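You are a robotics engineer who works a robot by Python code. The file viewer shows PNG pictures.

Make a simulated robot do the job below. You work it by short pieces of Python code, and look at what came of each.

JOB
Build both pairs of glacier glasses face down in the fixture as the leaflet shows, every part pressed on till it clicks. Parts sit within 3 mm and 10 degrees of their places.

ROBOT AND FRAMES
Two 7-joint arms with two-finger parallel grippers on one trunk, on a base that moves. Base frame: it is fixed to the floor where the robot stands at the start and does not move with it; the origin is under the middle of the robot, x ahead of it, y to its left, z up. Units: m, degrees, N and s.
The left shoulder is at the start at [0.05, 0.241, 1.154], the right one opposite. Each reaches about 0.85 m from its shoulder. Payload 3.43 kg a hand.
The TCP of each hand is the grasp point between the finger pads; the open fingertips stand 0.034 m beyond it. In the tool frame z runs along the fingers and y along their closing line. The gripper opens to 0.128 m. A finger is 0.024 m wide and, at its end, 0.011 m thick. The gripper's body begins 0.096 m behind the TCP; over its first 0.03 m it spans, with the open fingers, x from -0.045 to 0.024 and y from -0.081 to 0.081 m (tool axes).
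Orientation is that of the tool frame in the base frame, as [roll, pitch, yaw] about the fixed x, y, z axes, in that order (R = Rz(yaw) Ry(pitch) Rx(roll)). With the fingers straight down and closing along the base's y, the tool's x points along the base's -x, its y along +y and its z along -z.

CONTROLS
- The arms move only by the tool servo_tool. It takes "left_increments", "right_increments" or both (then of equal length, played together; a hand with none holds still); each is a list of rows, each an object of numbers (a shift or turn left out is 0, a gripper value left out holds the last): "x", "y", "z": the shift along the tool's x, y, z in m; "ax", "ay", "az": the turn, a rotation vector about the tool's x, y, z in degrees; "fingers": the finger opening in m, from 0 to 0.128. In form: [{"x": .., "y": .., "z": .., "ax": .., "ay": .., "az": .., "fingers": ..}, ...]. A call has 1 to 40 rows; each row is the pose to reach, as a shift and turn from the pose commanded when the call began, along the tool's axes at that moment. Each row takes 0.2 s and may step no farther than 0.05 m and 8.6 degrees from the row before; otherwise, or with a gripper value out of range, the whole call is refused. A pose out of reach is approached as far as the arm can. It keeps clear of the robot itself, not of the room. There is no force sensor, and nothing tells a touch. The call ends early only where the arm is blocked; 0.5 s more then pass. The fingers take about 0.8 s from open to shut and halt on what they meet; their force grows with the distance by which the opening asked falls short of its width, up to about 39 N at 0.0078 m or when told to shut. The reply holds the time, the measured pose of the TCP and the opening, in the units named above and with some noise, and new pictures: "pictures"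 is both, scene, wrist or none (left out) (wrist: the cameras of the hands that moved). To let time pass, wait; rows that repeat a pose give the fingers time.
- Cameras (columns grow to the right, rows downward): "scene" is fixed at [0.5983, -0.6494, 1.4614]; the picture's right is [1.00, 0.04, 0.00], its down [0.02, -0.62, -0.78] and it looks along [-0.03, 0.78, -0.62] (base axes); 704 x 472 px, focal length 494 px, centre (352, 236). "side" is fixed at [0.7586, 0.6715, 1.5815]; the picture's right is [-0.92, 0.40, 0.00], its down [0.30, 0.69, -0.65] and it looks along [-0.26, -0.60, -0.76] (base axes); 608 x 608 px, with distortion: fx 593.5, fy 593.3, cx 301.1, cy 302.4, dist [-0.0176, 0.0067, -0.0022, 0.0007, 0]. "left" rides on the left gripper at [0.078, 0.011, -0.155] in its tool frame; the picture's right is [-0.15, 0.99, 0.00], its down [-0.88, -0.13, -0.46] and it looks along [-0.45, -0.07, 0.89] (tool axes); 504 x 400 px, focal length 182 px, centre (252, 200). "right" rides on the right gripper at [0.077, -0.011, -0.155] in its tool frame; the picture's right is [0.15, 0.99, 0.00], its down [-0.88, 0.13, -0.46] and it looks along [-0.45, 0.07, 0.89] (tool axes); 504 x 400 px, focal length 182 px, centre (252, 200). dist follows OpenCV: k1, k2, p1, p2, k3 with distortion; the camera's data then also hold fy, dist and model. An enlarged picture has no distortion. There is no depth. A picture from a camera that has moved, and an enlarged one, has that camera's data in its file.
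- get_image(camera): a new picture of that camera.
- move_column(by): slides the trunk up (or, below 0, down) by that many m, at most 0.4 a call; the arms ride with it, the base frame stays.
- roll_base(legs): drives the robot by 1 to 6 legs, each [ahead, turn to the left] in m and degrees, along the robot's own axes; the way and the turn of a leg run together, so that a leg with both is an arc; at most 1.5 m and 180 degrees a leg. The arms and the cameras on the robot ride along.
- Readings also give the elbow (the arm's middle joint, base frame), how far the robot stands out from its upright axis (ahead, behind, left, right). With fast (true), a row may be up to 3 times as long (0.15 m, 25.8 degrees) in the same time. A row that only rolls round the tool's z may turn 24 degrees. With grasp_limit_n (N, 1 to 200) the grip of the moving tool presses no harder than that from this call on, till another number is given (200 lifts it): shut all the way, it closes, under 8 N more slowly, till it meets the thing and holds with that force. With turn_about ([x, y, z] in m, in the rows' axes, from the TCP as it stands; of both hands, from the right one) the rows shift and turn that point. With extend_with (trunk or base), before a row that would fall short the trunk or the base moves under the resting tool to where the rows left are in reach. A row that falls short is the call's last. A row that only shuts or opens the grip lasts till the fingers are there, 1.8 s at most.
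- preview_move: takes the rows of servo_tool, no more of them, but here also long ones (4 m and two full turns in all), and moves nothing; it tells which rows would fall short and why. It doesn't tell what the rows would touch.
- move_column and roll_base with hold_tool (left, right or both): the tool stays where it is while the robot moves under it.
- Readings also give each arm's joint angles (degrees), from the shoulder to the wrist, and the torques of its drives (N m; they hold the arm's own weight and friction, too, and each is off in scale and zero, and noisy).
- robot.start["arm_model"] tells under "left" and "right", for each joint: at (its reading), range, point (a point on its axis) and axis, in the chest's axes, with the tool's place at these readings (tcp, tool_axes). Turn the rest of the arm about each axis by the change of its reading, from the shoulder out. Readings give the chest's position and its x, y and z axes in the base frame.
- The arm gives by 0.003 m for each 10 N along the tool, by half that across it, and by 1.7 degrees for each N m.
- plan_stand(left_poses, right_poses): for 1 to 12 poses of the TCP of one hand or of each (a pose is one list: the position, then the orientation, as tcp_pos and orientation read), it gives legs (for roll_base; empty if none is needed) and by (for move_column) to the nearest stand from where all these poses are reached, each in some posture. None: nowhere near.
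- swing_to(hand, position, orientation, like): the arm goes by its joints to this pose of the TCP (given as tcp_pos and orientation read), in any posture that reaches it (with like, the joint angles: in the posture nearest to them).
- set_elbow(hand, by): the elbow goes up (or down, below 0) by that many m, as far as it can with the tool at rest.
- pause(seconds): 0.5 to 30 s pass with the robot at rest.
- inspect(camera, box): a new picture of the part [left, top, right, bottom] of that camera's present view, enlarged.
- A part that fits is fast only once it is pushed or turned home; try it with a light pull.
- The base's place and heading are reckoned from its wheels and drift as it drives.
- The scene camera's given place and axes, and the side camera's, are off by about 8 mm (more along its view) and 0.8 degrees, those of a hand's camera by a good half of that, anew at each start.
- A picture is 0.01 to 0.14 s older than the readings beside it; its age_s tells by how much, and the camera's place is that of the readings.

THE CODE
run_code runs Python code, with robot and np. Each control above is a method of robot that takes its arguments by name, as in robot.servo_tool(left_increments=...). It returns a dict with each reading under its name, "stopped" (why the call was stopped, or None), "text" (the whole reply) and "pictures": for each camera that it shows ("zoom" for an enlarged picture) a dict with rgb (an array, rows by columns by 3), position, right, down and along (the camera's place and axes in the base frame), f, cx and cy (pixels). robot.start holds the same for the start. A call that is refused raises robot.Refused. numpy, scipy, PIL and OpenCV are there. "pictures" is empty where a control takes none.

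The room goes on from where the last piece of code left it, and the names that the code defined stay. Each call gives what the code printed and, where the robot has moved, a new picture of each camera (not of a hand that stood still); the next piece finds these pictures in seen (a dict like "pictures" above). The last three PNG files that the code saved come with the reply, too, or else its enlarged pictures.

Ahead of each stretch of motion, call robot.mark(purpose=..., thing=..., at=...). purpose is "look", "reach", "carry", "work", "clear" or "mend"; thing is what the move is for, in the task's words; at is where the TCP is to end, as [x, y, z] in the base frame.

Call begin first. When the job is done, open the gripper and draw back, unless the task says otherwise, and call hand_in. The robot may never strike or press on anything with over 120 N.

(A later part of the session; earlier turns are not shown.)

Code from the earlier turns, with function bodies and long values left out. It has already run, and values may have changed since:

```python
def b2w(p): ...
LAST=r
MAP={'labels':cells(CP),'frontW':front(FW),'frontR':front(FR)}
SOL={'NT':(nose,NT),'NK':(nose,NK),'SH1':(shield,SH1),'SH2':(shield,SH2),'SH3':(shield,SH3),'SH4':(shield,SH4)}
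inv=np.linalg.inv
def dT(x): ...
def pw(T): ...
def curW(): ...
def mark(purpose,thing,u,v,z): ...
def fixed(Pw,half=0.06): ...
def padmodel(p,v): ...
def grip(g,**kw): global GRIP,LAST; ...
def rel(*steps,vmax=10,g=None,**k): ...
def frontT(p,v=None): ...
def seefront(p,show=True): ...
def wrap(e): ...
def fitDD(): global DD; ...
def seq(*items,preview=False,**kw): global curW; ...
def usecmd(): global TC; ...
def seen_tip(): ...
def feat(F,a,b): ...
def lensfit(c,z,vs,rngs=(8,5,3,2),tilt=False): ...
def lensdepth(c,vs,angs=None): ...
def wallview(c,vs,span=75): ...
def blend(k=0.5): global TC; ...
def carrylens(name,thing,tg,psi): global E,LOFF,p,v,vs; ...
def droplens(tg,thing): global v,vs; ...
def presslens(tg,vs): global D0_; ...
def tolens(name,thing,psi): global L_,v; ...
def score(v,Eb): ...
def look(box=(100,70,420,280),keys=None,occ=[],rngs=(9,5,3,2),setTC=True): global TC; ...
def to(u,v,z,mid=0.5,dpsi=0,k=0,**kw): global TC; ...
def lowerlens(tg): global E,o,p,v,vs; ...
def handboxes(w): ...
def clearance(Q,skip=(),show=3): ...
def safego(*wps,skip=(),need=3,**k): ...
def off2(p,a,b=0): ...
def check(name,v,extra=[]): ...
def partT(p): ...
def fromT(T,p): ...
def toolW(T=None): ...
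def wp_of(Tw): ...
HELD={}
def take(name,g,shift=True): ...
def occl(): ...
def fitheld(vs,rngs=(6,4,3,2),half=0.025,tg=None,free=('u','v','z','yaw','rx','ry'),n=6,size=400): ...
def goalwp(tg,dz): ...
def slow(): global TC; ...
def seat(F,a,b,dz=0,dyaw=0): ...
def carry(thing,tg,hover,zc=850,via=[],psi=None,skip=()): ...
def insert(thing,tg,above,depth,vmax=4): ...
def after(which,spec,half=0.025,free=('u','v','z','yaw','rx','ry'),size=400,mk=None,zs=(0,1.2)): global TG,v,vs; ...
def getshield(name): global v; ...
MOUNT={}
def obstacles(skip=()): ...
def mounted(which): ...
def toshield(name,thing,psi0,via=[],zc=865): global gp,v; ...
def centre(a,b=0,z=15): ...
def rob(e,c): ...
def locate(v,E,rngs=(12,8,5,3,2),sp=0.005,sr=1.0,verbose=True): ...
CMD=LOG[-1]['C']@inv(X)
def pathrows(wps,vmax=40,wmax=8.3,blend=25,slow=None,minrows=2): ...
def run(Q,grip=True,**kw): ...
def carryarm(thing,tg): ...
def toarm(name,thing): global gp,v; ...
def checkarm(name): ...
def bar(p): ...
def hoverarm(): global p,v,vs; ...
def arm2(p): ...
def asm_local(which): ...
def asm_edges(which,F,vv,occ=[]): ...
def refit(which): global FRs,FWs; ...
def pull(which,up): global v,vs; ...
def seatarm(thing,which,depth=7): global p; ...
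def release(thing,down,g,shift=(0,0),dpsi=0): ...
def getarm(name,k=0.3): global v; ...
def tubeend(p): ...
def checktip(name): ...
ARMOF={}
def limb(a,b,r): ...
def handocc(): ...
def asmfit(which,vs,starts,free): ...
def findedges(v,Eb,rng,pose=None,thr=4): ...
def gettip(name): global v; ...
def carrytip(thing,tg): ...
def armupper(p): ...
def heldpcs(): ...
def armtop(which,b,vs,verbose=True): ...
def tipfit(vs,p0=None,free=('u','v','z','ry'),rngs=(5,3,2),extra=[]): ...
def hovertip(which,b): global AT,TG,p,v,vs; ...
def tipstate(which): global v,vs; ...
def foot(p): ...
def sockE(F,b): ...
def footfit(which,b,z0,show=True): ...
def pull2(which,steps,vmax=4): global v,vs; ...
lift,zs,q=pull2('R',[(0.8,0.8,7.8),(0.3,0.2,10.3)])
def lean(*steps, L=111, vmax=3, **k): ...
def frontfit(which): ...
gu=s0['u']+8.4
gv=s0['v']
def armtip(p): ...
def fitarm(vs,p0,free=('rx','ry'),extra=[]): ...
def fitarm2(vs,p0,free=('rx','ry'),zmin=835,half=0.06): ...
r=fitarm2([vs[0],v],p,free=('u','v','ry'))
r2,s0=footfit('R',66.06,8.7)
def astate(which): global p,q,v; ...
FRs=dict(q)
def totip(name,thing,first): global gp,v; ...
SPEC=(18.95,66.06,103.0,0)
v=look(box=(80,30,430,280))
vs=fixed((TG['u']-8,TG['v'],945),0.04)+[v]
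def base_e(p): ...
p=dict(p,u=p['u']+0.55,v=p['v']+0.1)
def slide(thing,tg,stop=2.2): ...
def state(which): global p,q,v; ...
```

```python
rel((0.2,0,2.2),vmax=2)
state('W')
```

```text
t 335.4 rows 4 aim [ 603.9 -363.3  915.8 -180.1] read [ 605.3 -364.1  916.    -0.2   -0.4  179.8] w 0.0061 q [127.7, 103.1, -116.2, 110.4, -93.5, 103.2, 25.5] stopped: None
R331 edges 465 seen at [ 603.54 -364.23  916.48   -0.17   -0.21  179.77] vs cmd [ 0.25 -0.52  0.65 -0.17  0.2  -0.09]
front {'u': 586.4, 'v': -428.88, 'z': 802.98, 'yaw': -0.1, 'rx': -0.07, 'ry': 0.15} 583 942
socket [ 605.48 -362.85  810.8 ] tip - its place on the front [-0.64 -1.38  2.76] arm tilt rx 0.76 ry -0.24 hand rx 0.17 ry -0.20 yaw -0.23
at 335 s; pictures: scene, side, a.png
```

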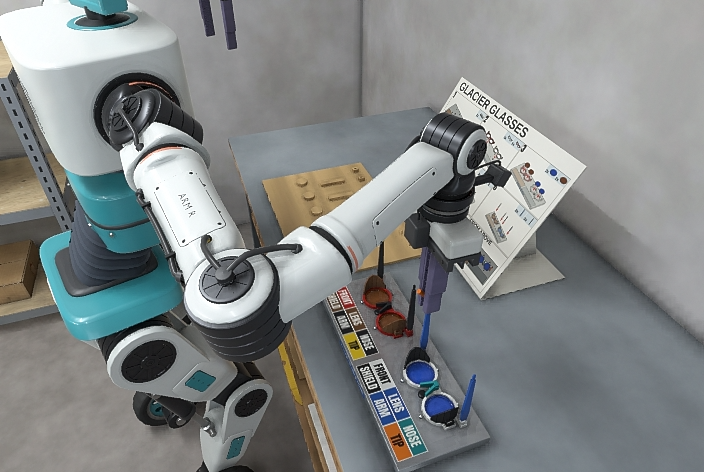

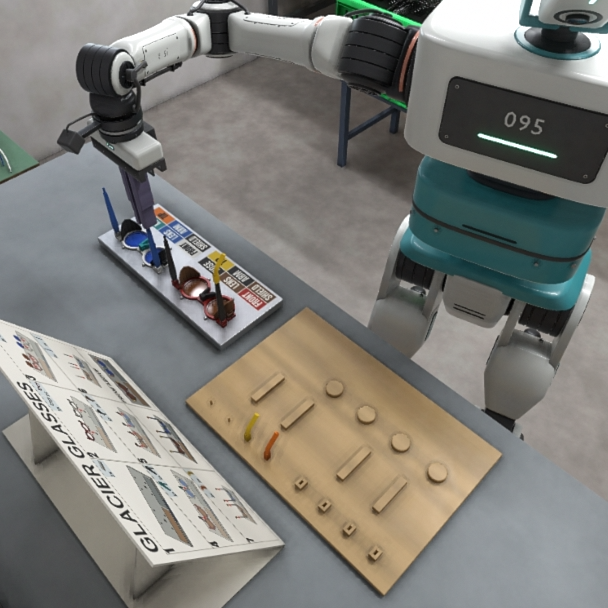

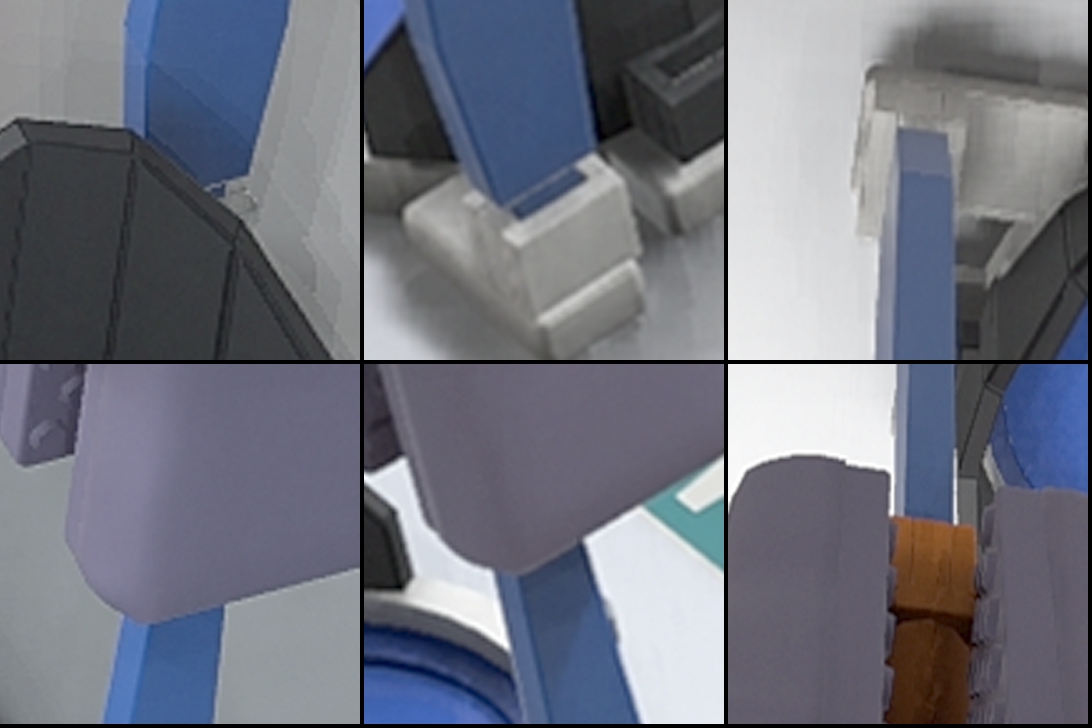

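```python
FWs=dict(q); MAP['seatW']=frontT(FWs); print(np.round(b2w(LAST['right_elbow'])*1000))
def toblade(which,thing,down,open_=True):
    global v,vs,r,s0,gu,gv
    F=FWs if which=='W' else FRs; s0=seat(F,18.95,SPEC[1],7.95); gu=s0['u']+8.0; gv=s0['v']
    mark('mend',thing,gu,gv,840); usecmd(); ps=-180+F['yaw']
    items=([([(0,0.4*np.sign(SPEC[1]),-down)],dict(vmax=3)),18] if open_ else [])+[([dict(u=gu,v=gv,z=872,psi=ps,ru=0,rv=-6.5,g=18),dict(u=gu,v=gv,z=840,psi=ps,ru=0,rv=-8)],dict(vmax=12,blend=12))]
    Q=seq(*items,preview=True)
    if clearance(Q,skip=[HELD['name'],ARMOF[HELD['name']]])<4: raise RuntimeError('close')
    seq(*items)
    v=look(box=(80,30,430,280)); refit(which); F=FWs if which=='W' else FRs; s0=seat(F,18.95,SPEC[1],7.95)
    vs=fixed((s0['u'],s0['v'],870),0.075)+[v]
    r=fitarm2([vs[0],v],dict(s0,rx=0,ry=-0.3,z=s0['z']+1.3),free=('z','rx','ry'))
TIPHELD=dict(HELD); B2=MOUNT['B2']
toblade('W','blue arm',1.6)
```

```text
[ 329. -477. 1123.]
14 every row is in reach
clear [('mSH4', (11.0, [613.0, -363.0, 840.0, -180.0])), ('mK1', (16.9, [613.0, -363.0, 863.0, -180.0])), ('mSH1', (35.6, [613.0, -363.0, 840.0, -180.0]))]
t 339.0 rows 14 aim [ 613.5 -362.9  840.  -180.1] read [ 613.9 -362.3  840.7   -0.2   -8.5  179.8] w 0.0183 q [118.0, 93.3, -125.9, 99.9, -89.4, 90.1, 23.7] stopped: None
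R335 edges 502 seen at [ 613.8  -362.09  841.68   -0.08   -8.35  179.89] vs cmd [ 0.53  0.87  1.28 -0.08 -0.35 -0.01]
front W {'u': 586.39, 'v': -428.81, 'z': 802.87, 'yaw': -0.07, 'rx': -0.08, 'ry': 0.04} edges 472/782
{'u': 605.42, 'v': -362.77, 'z': 812.53, 'rx': 0.2, 'ry': -0.93} 220
{'u': 605.42, 'v': -362.77, 'z': 812.53, 'rx': 0.2, 'ry': -0.93} 220
{'u': 605.42, 'v': -362.77, 'z': 812.02, 'rx': 0.18, 'ry': -0.84} 212
block corner, blade edge, blade centre in tool [[-15.68   0.94 -30.36]
 [-13.61   0.8   40.28]
 [ -8.08   0.8   39.38]]
at 339 s; pictures: scene, right, side, a.png
```

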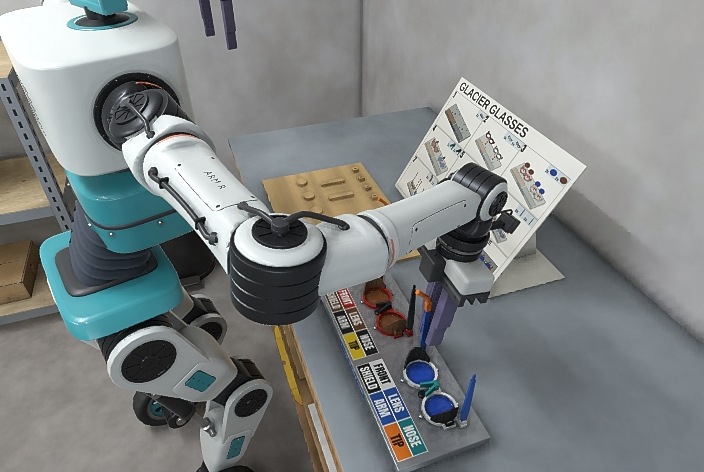

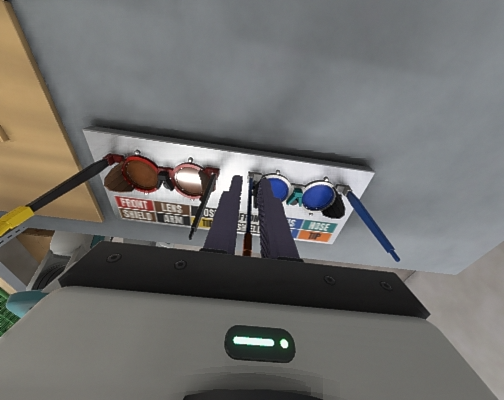

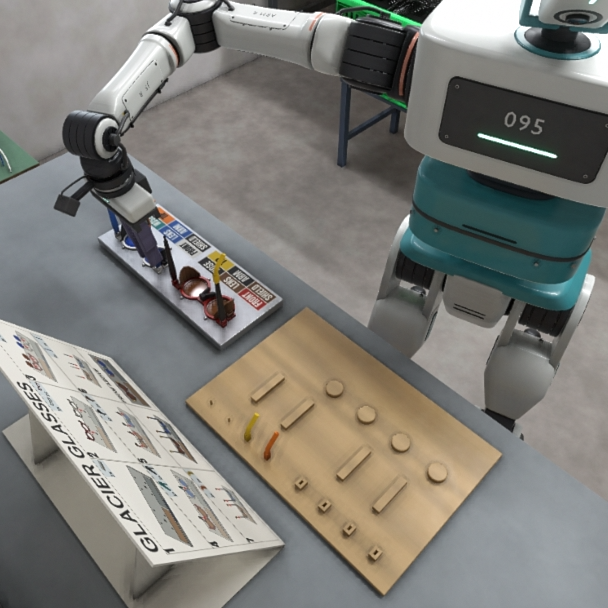

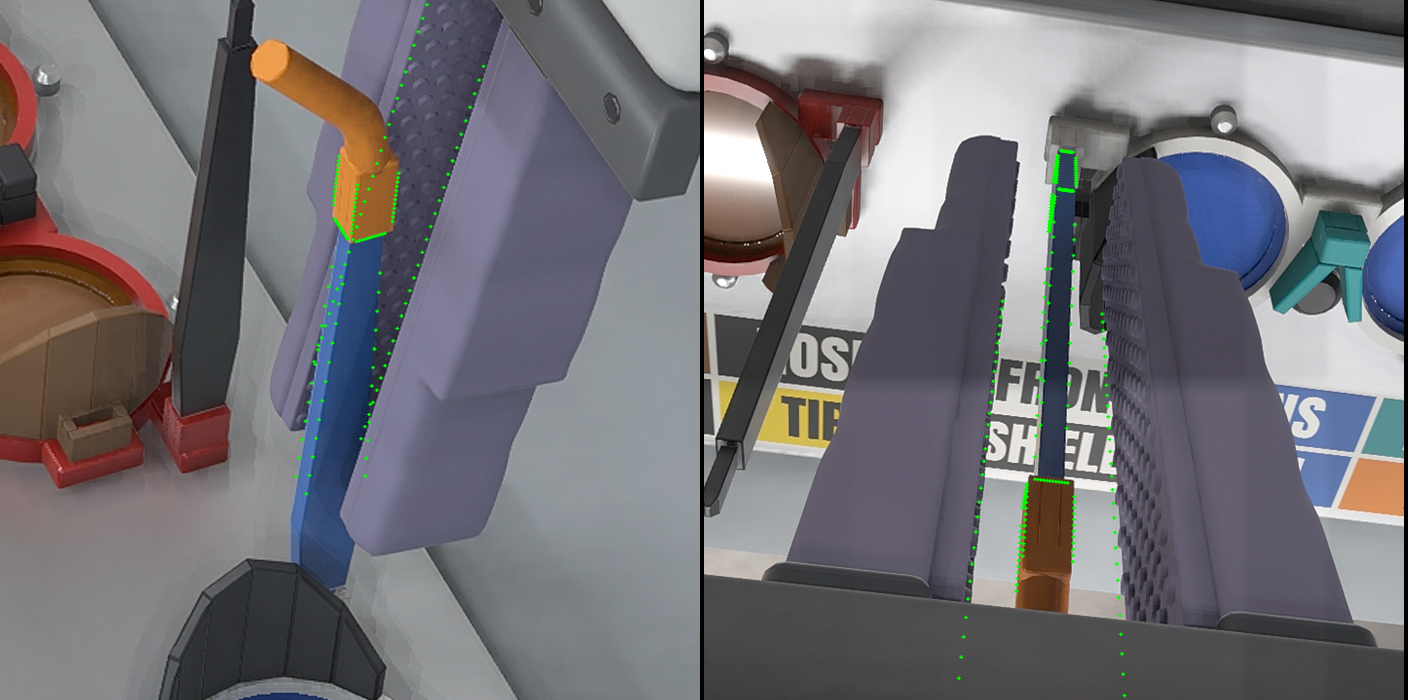

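```python
def takeblade(name,which,thing):
    global v,p,s0
    F=FWs if which=='W' else FRs
    SOL[name]=(armtip,dict(r,z=r['z']-0.05,yaw=F['yaw'])); take(name,0)
    Rt=HELD['rel'][:3,:3]; yb=np.array([0,np.sign(Rt[1,1]),0.]); zb=Rt[:,2].copy(); zb[1]=0; zb/=np.linalg.norm(zb)
    HELD['rel'][:3,:3]=np.stack([np.cross(yb,zb),yb,zb],1); HELD['rel'][1,3]=0
    assert LAST['right_gripper_width']<0.0045
def liftclear(which,thing,dv=0,dry=0.9):
    global v,p,s0,r2
    c=curW(); mark('mend',thing,c[0],c[1],c[2]+6.3)
    lean((0,dv,5,0,0),(0,dv,11.5,0,dry),(0,dv,6.3,0,dry),L=29,vmax=5)
    v=look(box=(80,30,430,280),setTC=False); refit(which); F=FWs if which=='W' else FRs; s0=seat(F,18.95,SPEC[1],7.95)
    p=fromT(toolW()@HELD['rel'],HELD['p']); print('predicted',np.round([p[k]-s0[k] for k in 'uvz'],2),np.round([p['rx'],p['ry'],p['yaw']-F['yaw']],2))
    r2,s0=footfit(which,SPEC[1],p['z']-s0['z'])
MOUNT.pop('B2'); takeblade('B2','W','blue arm'); liftclear('W','blue arm',dv=-0.6)
```

```text
grip 0 t 339.8 read [ 613.9 -362.6  840.6   -0.1   -8.5  179.8] w 0.0031 None
t 341.3 rows 7 aim [ 614.3 -362.7  848.  -180.1] read [ 612.9 -363.1  848.4    0.1   -9.   179.8] w 0.0031 q [117.9, 92.9, -124.8, 99.6, -89.0, 91.6, 23.6] stopped: None
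R338 edges 482 seen at [ 613.99 -363.24  848.3     0.16   -8.88  179.85] vs cmd [ 0.31  0.31  1.6   0.16  0.02 -0.05]
front W {'u': 586.38, 'v': -428.68, 'z': 802.91, 'yaw': 0.17, 'rx': -0.09, 'ry': 0.03} edges 508/805
predicted [ 0.21 -0.73  8.39] [-0.16 -0.4  -0.29]
foot - seat [ 0.38 -0.42  8.51] 134
foot - seat [ 0.37 -0.43  8.48] 133
foot - seat [ 0.39 -0.42  8.51] 133
foot - seat [ 0.36 -0.47  8.48] 130
at 341 s; pictures: scene, right, side, a.png
```

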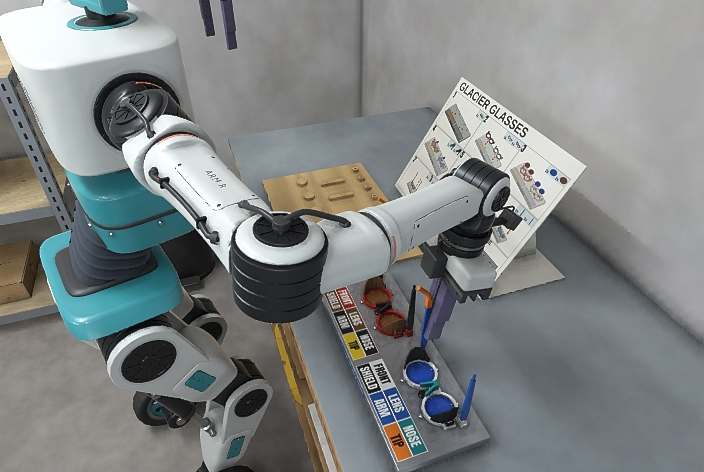

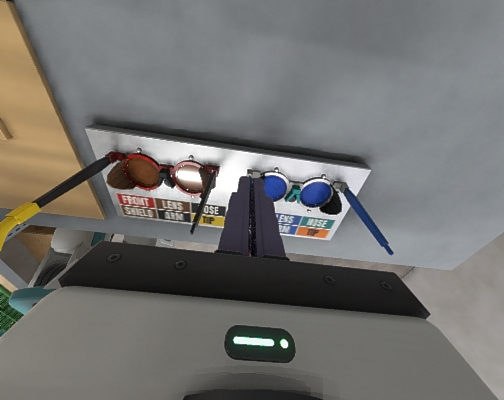

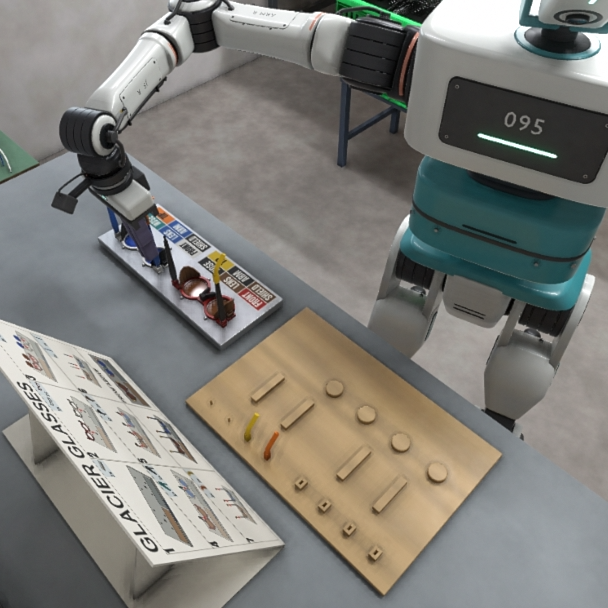

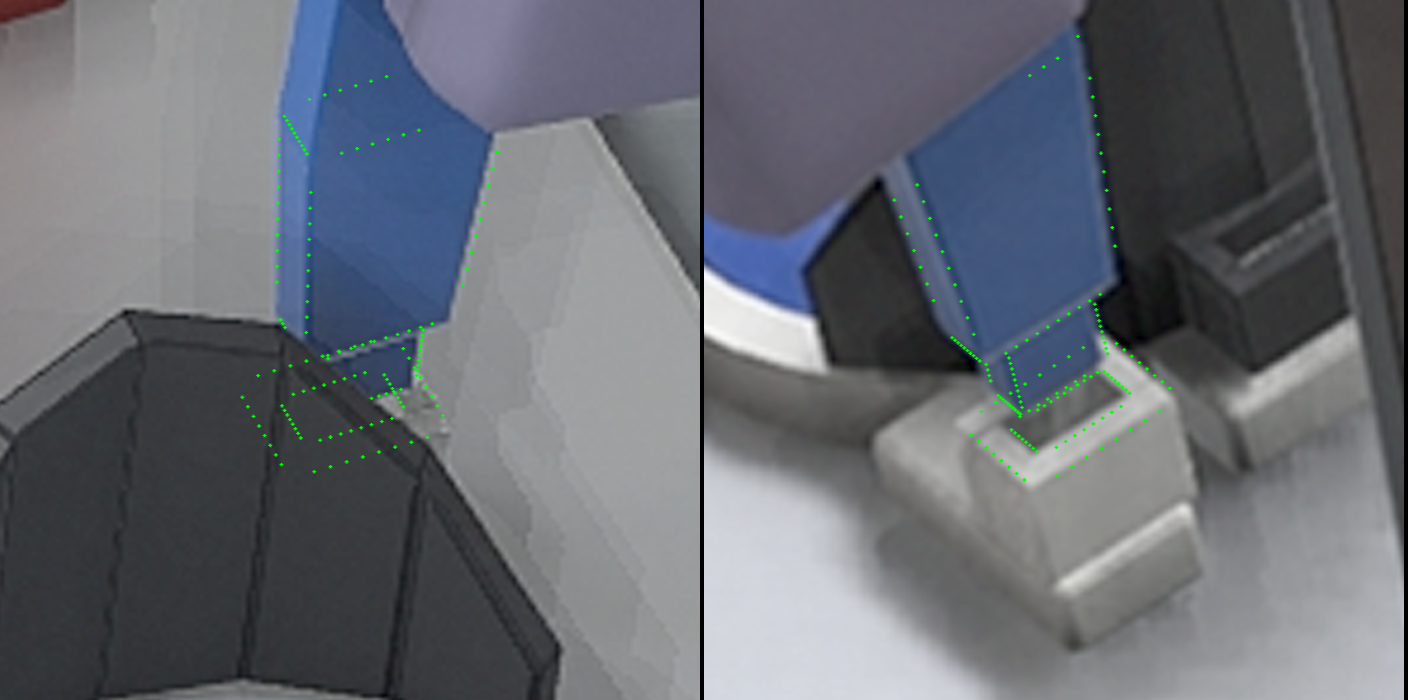

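```python
def pressblade(which,thing,d0,sb=(0.6,0.5)):
    global p
    sg=np.sign(SPEC[1]); p=fromT(toolW()@HELD['rel'],HELD['p']); p=dict(p,u=s0['u']+d0[0],v=s0['v']+d0[1],z=s0['z']+d0[2]); HELD['rel']=inv(toolW())@partT(p)
    e=wrap(seen_tip()-pw(CMD)); du=-d0[0]+e[0]-sb[0]; dv=-d0[1]+e[1]-sb[1]; dz=-d0[2]+e[2]; dry=-0.25-p['ry']; F=FWs if which=='W' else FRs; dps=np.clip(F['yaw']-p['yaw'],-0.7,0.7)
    c=curW(); mark('work',thing,c[0]+du,c[1]+dv,c[2]+dz)
    lean((du,dv,-max(0.5,1.8-e[2]),0,dry,dps),(du,dv,dz-2.0,0,dry,dps),L=29,vmax=2.5)
    astate(which)
    assert p['z']-810.5<0.8
    lean((0.7,0,-6.6,-0.4*sg,-0.1,0),L=29,vmax=3)
    astate(which)
pressblade('W','blue arm',(0.35,-0.5,8.5))
```

```text
t 342.8 rows 7 aim [ 613.7 -362.4  839.1 -179.8] read [ 614.  -362.2  840.5    0.1   -9.5 -179.6] w 0.0031 q [116.7, 92.0, -125.5, 98.9, -88.6, 90.2, 23.0] stopped: None
R341 edges 443 seen at [ 613.69 -361.91  840.44    0.18   -9.61 -179.48] vs cmd [ 0.53  1.34  2.65  0.18 -0.56  0.33]
front {'u': 586.16, 'v': -428.76, 'z': 803.53, 'yaw': 0.6, 'rx': -0.68, 'ry': 0.47} 481 774
socket [ 604.47 -362.41  810.54] arm - socket [0.35 0.56 1.  ] arm rx -0.18 ry 0.33 yaw 0.55
Traceback (most recent call last):
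  File "code159", line 11, in <module>
    pressblade('W','blue arm',(0.35,-0.5,8.5))
    ~~~~~~~~~~^^^^^^^^^^^^^^^^^^^^^^^^^^^^^^^^
  File "code159", line 8, in pressblade
    assert p['z']-810.5<0.8
           ^^^^^^^^^^^^^^^^
AssertionError
at 343 s; pictures: scene, right, side, a.png
```

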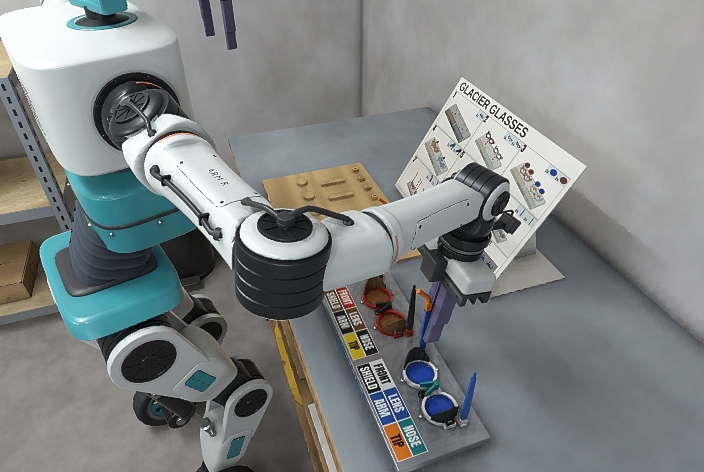

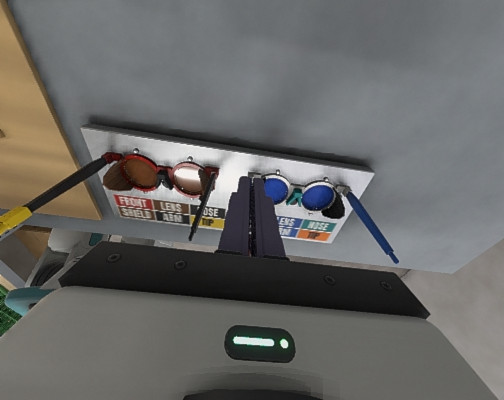

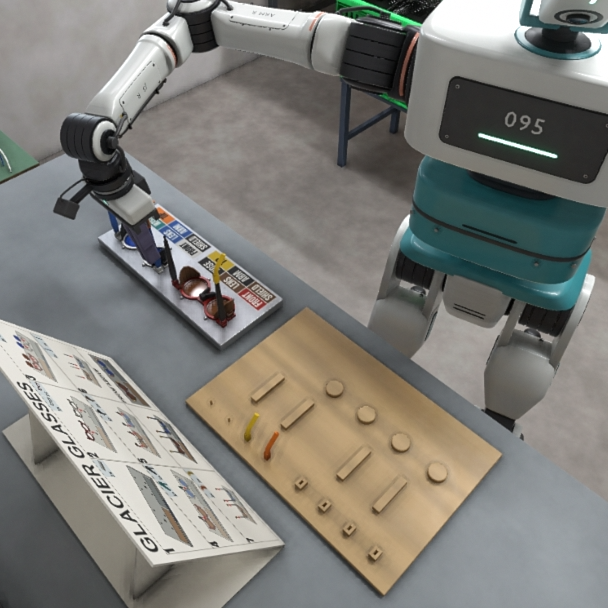

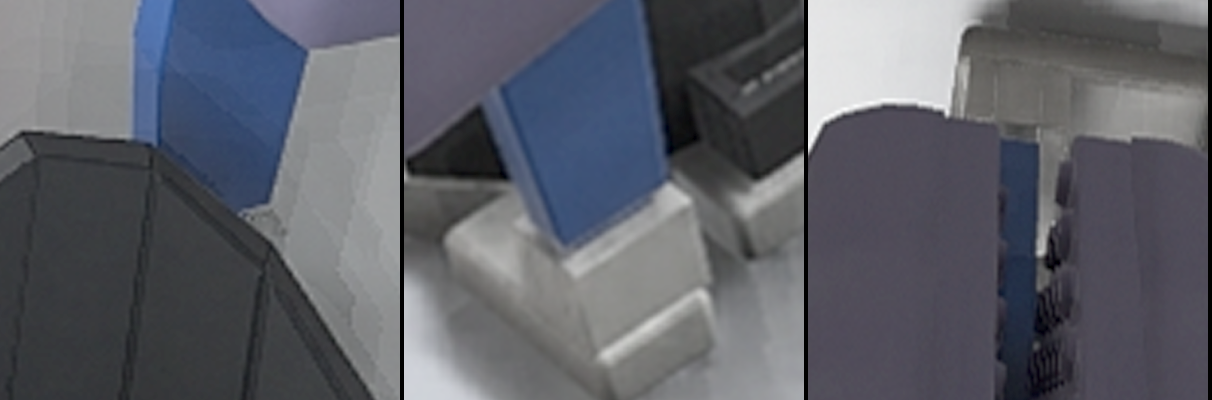

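```python
lean((0.4,-0.5,-6.6,-0.4,-0.1,-0.2),L=29,vmax=3)
astate('W')
```

```text
t 344.1 rows 6 aim [ 614.  -362.7  832.5 -180. ] read [ 613.2 -362.9  839.4    0.6   -9.5 -180. ] w 0.0031 q [116.2, 91.7, -125.5, 98.8, -88.8, 89.8, 23.6] stopped: None
R344 edges 433 seen at [ 613.9  -361.83  839.47    0.65   -9.59 -179.82] vs cmd [ 0.34  1.73  8.27  0.24 -0.64  0.19]
front {'u': 586.2, 'v': -428.66, 'z': 803.82, 'yaw': 0.55, 'rx': -1.03, 'ry': 0.63} 476 775
socket [ 604.58 -362.28  810.37] arm - socket [0.46 0.32 0.2 ] arm rx -0.64 ry 0.31 yaw 0.28
at 344 s; pictures: scene, side, a.png
```

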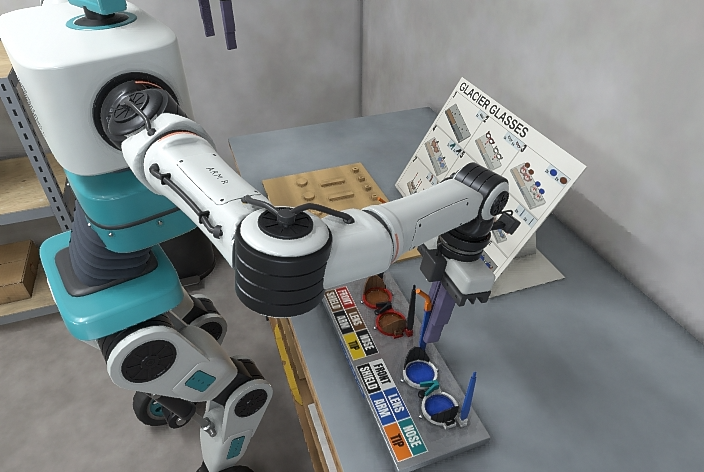

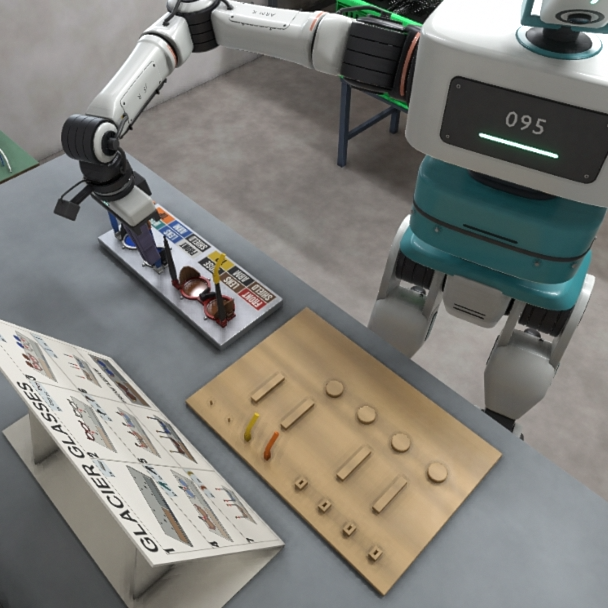

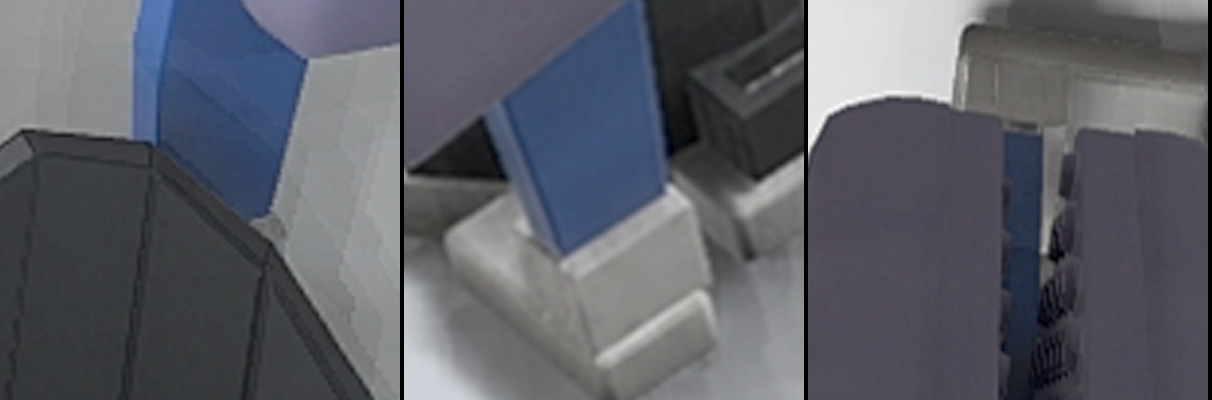

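```python
c=curW(); mark('work','blue arm',c[0]-1,c[1]+0.5,c[2]+10.6)
lean((-0.65,1.1,8.4,0.2,0.1,0),(-1.1,0.6,10.5,0.3,0.1,0),L=29,vmax=4)
astate('W')
```

```text
t 345.6 rows 6 aim [ 613.  -362.2  843.  -180. ] read [ 612.  -363.3  844.4    0.1   -9.1 -180. ] w 0.0031 q [116.5, 92.7, -124.5, 99.6, -89.0, 90.6, 23.6] stopped: None
R347 edges 461 seen at [ 612.42 -362.16  842.8     0.14   -9.05 -179.93] vs cmd [-0.03  0.94  1.11  0.04  0.    0.08]
front {'u': 585.94, 'v': -428.63, 'z': 802.9, 'yaw': 1.05, 'rx': -0.08, 'ry': 0.03} 511 796
socket [ 603.68 -362.22  810.75] arm - socket [0.15 0.21 3.06] arm rx -0.14 ry -0.23 yaw 0.09
at 346 s; pictures: scene, right, side, a.png
```

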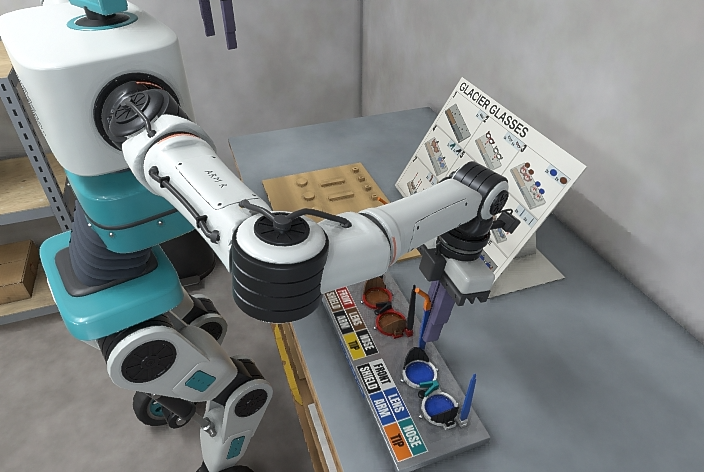

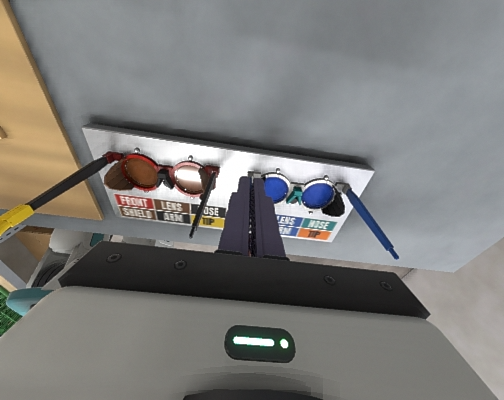

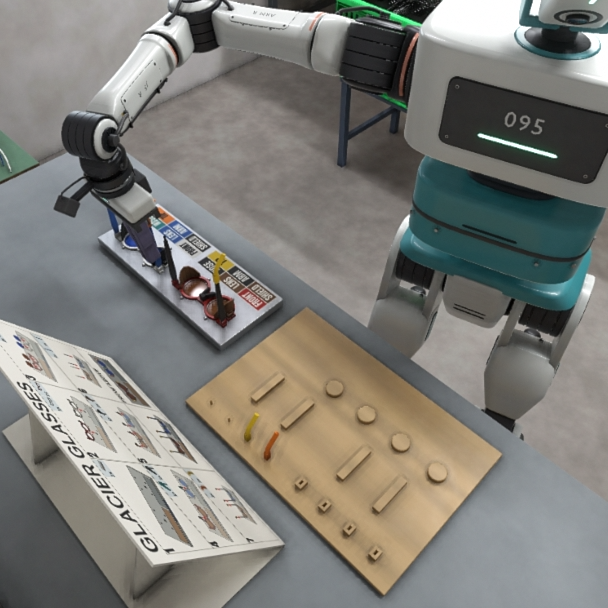

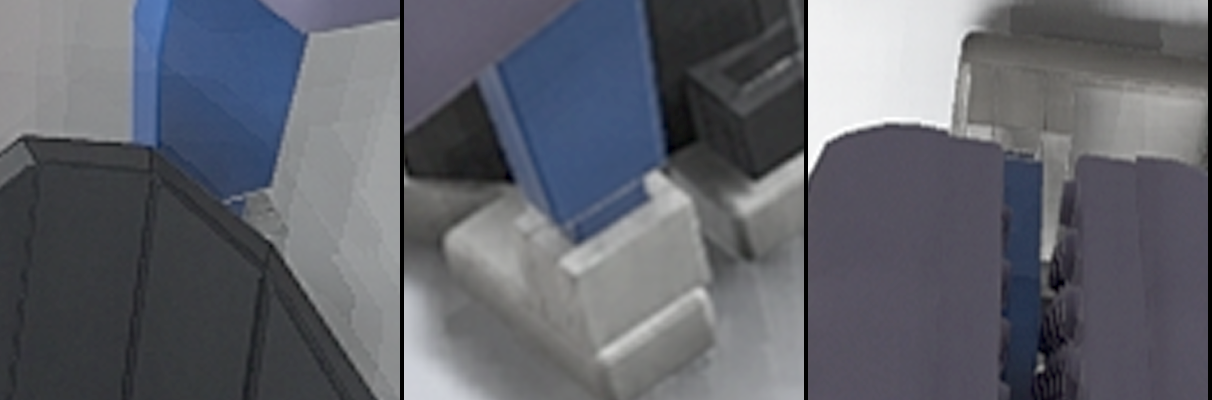

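```python
FWs=dict(q); c=curW(); mark('mend','blue arm',c[0]+0.6,c[1]-1.7,c[2]+5)
lean((0.7,-1.9,0,0.1,0,0),(0.7,-1.9,3.5,0.1,0,0),(0.6,-1.7,9.5,0.1,0,0),(0.6,-1.7,5.0,0.1,0,0),L=29,vmax=3.5)
v=look(box=(80,30,430,280),setTC=False); refit('W'); s0=seat(FWs,18.95,SPEC[1],7.95)
p=fromT(toolW()@HELD['rel'],HELD['p']); print('predicted',np.round([p[k]-s0[k] for k in 'uvz'],2),np.round([p['rx'],p['ry'],p['yaw']-FWs['yaw']],2))
r2,s0=footfit('W',SPEC[1],p['z']-s0['z'])
```

```text
t 347.3 rows 8 aim [ 613.6 -364.   848.  -180. ] read [ 613.4 -365.   847.1    0.1   -9.2 -180. ] w 0.0031 q [116.4, 92.7, -123.6, 99.2, -88.8, 91.5, 23.1] stopped: None
R350 edges 436 seen at [ 613.83 -364.23  847.36    0.19   -9.2  -179.89] vs cmd [ 0.81  0.61  0.67  0.19 -0.15  0.12]
front W {'u': 586.01, 'v': -430.46, 'z': 802.93, 'yaw': 0.15, 'rx': -0.09, 'ry': 0.05} edges 512/807
predicted [0.37 0.24 7.61] [-0.19 -0.08 -0.01]
foot - seat [0.41 0.06 7.6 ] 125
foot - seat [0.38 0.01 7.55] 122
foot - seat [0.68 0.7  6.71] 122
foot - seat [0.68 0.69 6.71] 122
at 347 s; pictures: scene, right, side, a.png
```

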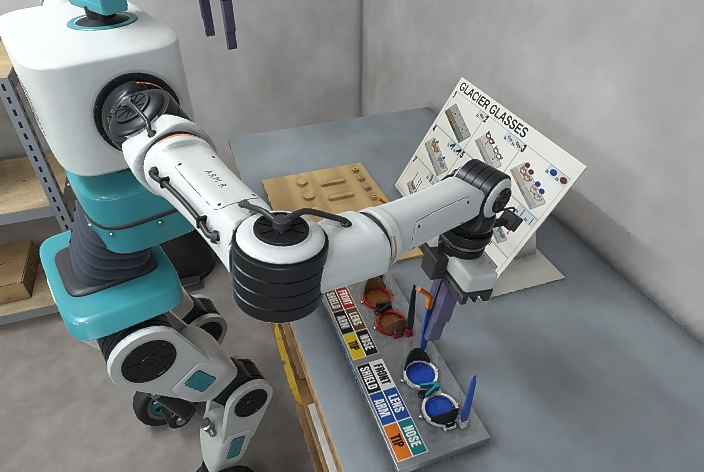

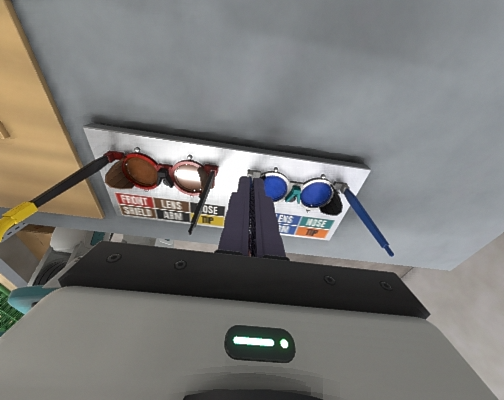

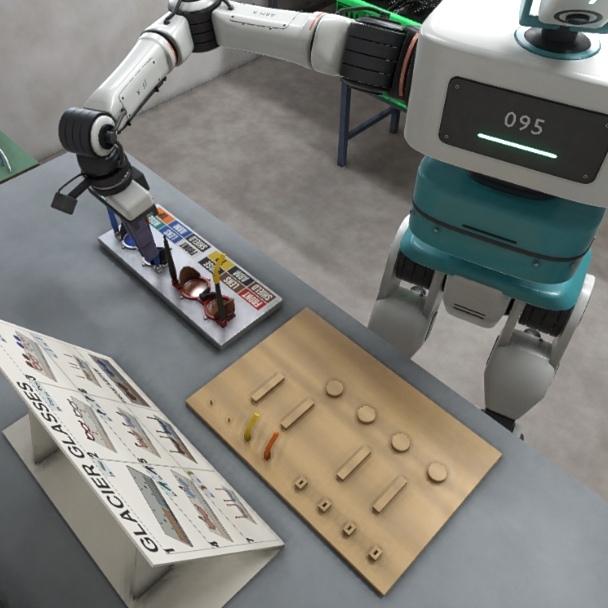

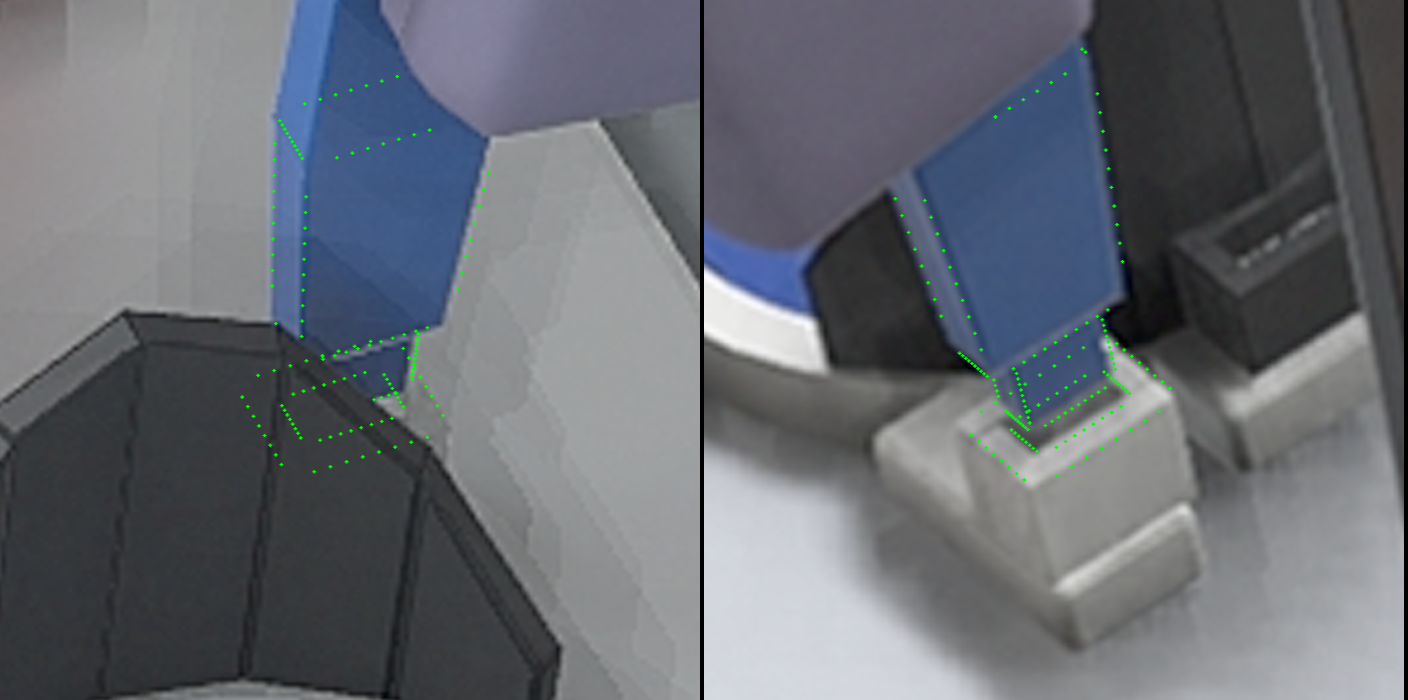

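```python
p=fromT(toolW()@HELD['rel'],HELD['p']); p=dict(p,u=s0['u']+0.4,v=s0['v']+0.12,z=s0['z']+7.6); HELD['rel']=inv(toolW())@partT(p)
c=curW(); mark('work','blue arm',c[0]-0.8,c[1]-0.4,c[2]-7.6)
lean((-0.45,-0.25,-1.0,0,-0.1,0),(-0.5,-0.3,-3.0,0,-0.1,0),(-0.9,-0.7,-6.2,0,-0.1,0),(-0.5,-1.0,-13.6,-0.25,-0.2,0),L=29,vmax=2.5)
astate('W')
```

```text
t 349.2 rows 9 aim [ 613.  -364.9  834.4 -180. ] read [ 612.5 -364.3  839.7    0.4   -9.5 -179.8] w 0.0031 q [115.1, 92.1, -124.2, 98.6, -88.7, 89.9, 22.9] stopped: None
R353 edges 424 seen at [ 613.27 -364.18  839.5     0.38   -9.57 -179.77] vs cmd [ 0.77  1.55  6.41  0.13 -0.72  0.24]
front {'u': 585.67, 'v': -430.93, 'z': 803.62, 'yaw': 0.57, 'rx': -0.8, 'ry': 0.55} 482 780
socket [ 604.03 -364.58  810.47] arm - socket [0.41 0.28 0.12] arm rx -0.38 ry 0.29 yaw 0.29
at 349 s; pictures: scene, right, side, a.png
```

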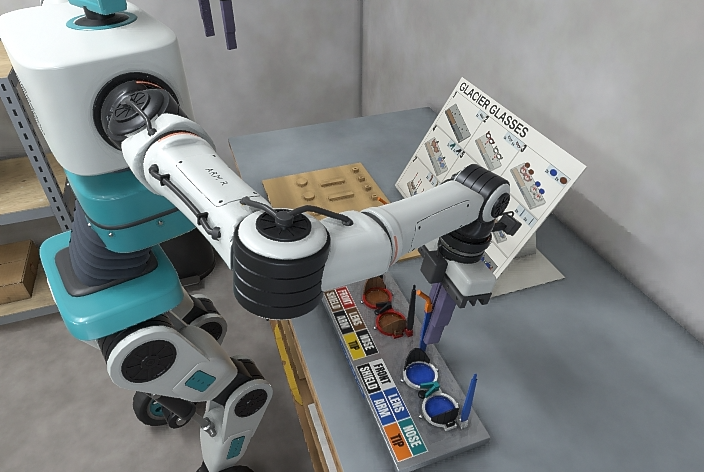

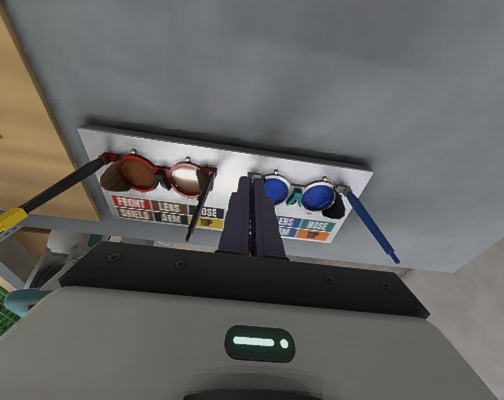

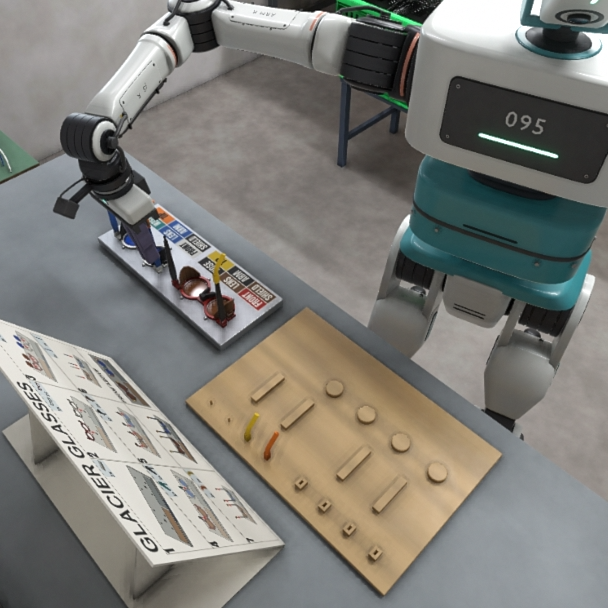

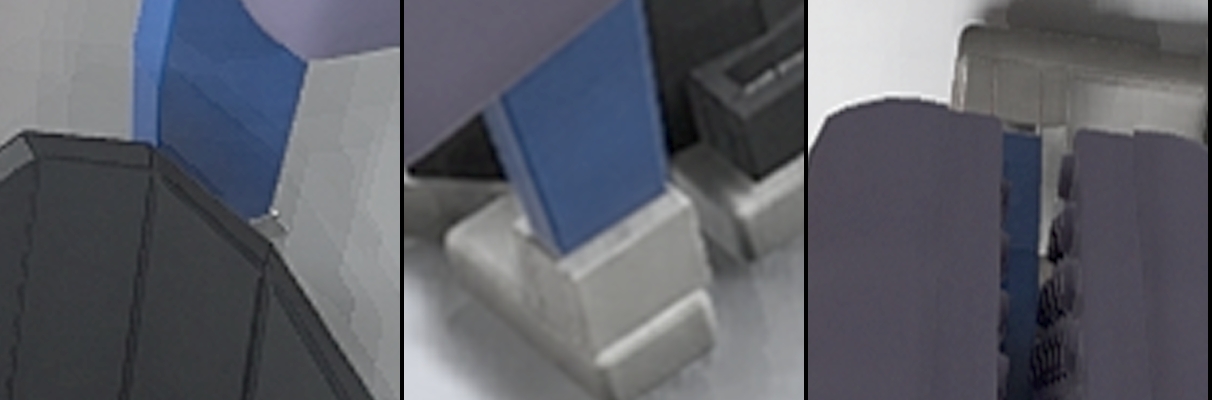

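```python
c=curW(); mark('work','blue arm',c[0],c[1]+0.9,c[2]+7.8)
lean((0.0,0.9,6.0,0.1,0.35,0),(0.0,0.9,7.8,0.15,0.35,0),L=29,vmax=3)
astate('W')
```

```text
t 350.5 rows 6 aim [ 613.2 -364.   842.2 -180. ] read [ 613.5 -365.3  840.4    0.    -9.1 -180. ] w 0.0031 q [115.2, 92.6, -123.7, 99.2, -88.9, 90.2, 23.2] stopped: None
R356 edges 470 seen at [ 613.49 -363.79  841.19    0.08   -9.06 -179.92] vs cmd [ 0.86  1.11  0.3  -0.02  0.14  0.09]
front {'u': 586.01, 'v': -429.78, 'z': 803.53, 'yaw': 0.44, 'rx': 0.04, 'ry': 0.05} 479 777
socket [ 604.45 -363.58  811.51] arm - socket [ 0.47 -0.15  0.69] arm rx -0.08 ry -0.22 yaw 0.09
at 351 s; pictures: scene, side, a.png
```

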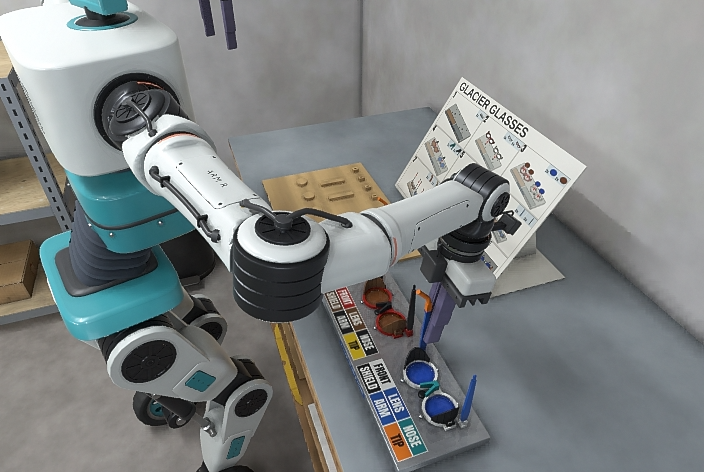

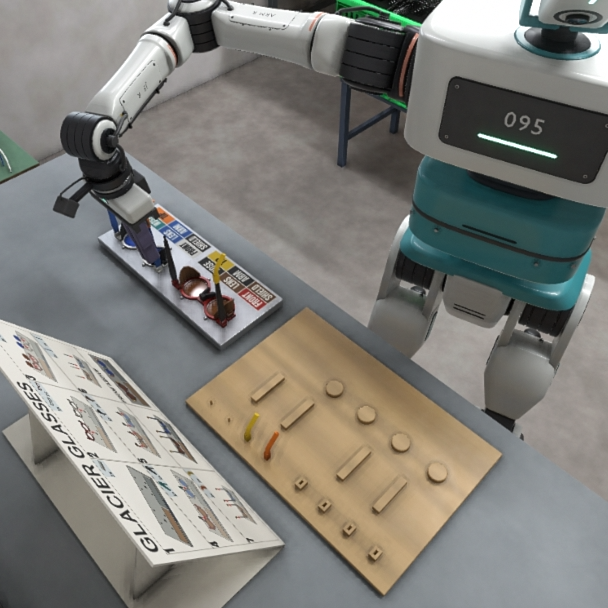

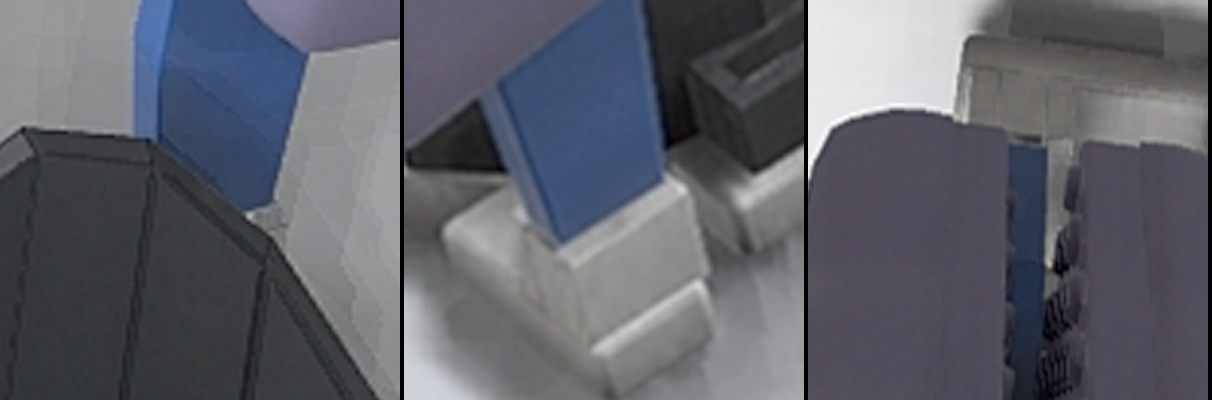

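```python
lean((-0.4,-0.5,1.4,0,0,-0.2),L=29,vmax=2)
astate('W')
```

```text
t 351.6 rows 4 aim [ 612.8 -364.5  843.6 -180.2] read [ 611.7 -366.1  841.3    0.    -9.1 -180. ] w 0.0031 q [115.3, 93.0, -123.2, 99.3, -89.0, 90.8, 23.0] stopped: None
R359 edges 438 seen at [ 612.1  -365.21  842.93    0.09   -9.13 -179.9 ] vs cmd [-0.12  0.18  0.64 -0.01  0.07  0.31]
front {'u': 584.82, 'v': -431.34, 'z': 805.59, 'yaw': 0.48, 'rx': 0.04, 'ry': 0.01} 479 790
socket [ 603.21 -365.13  813.58] arm - socket [ 0.28 -0.03  0.36] arm rx -0.09 ry -0.15 yaw 0.11
at 352 s; pictures: scene, side, a.png
```

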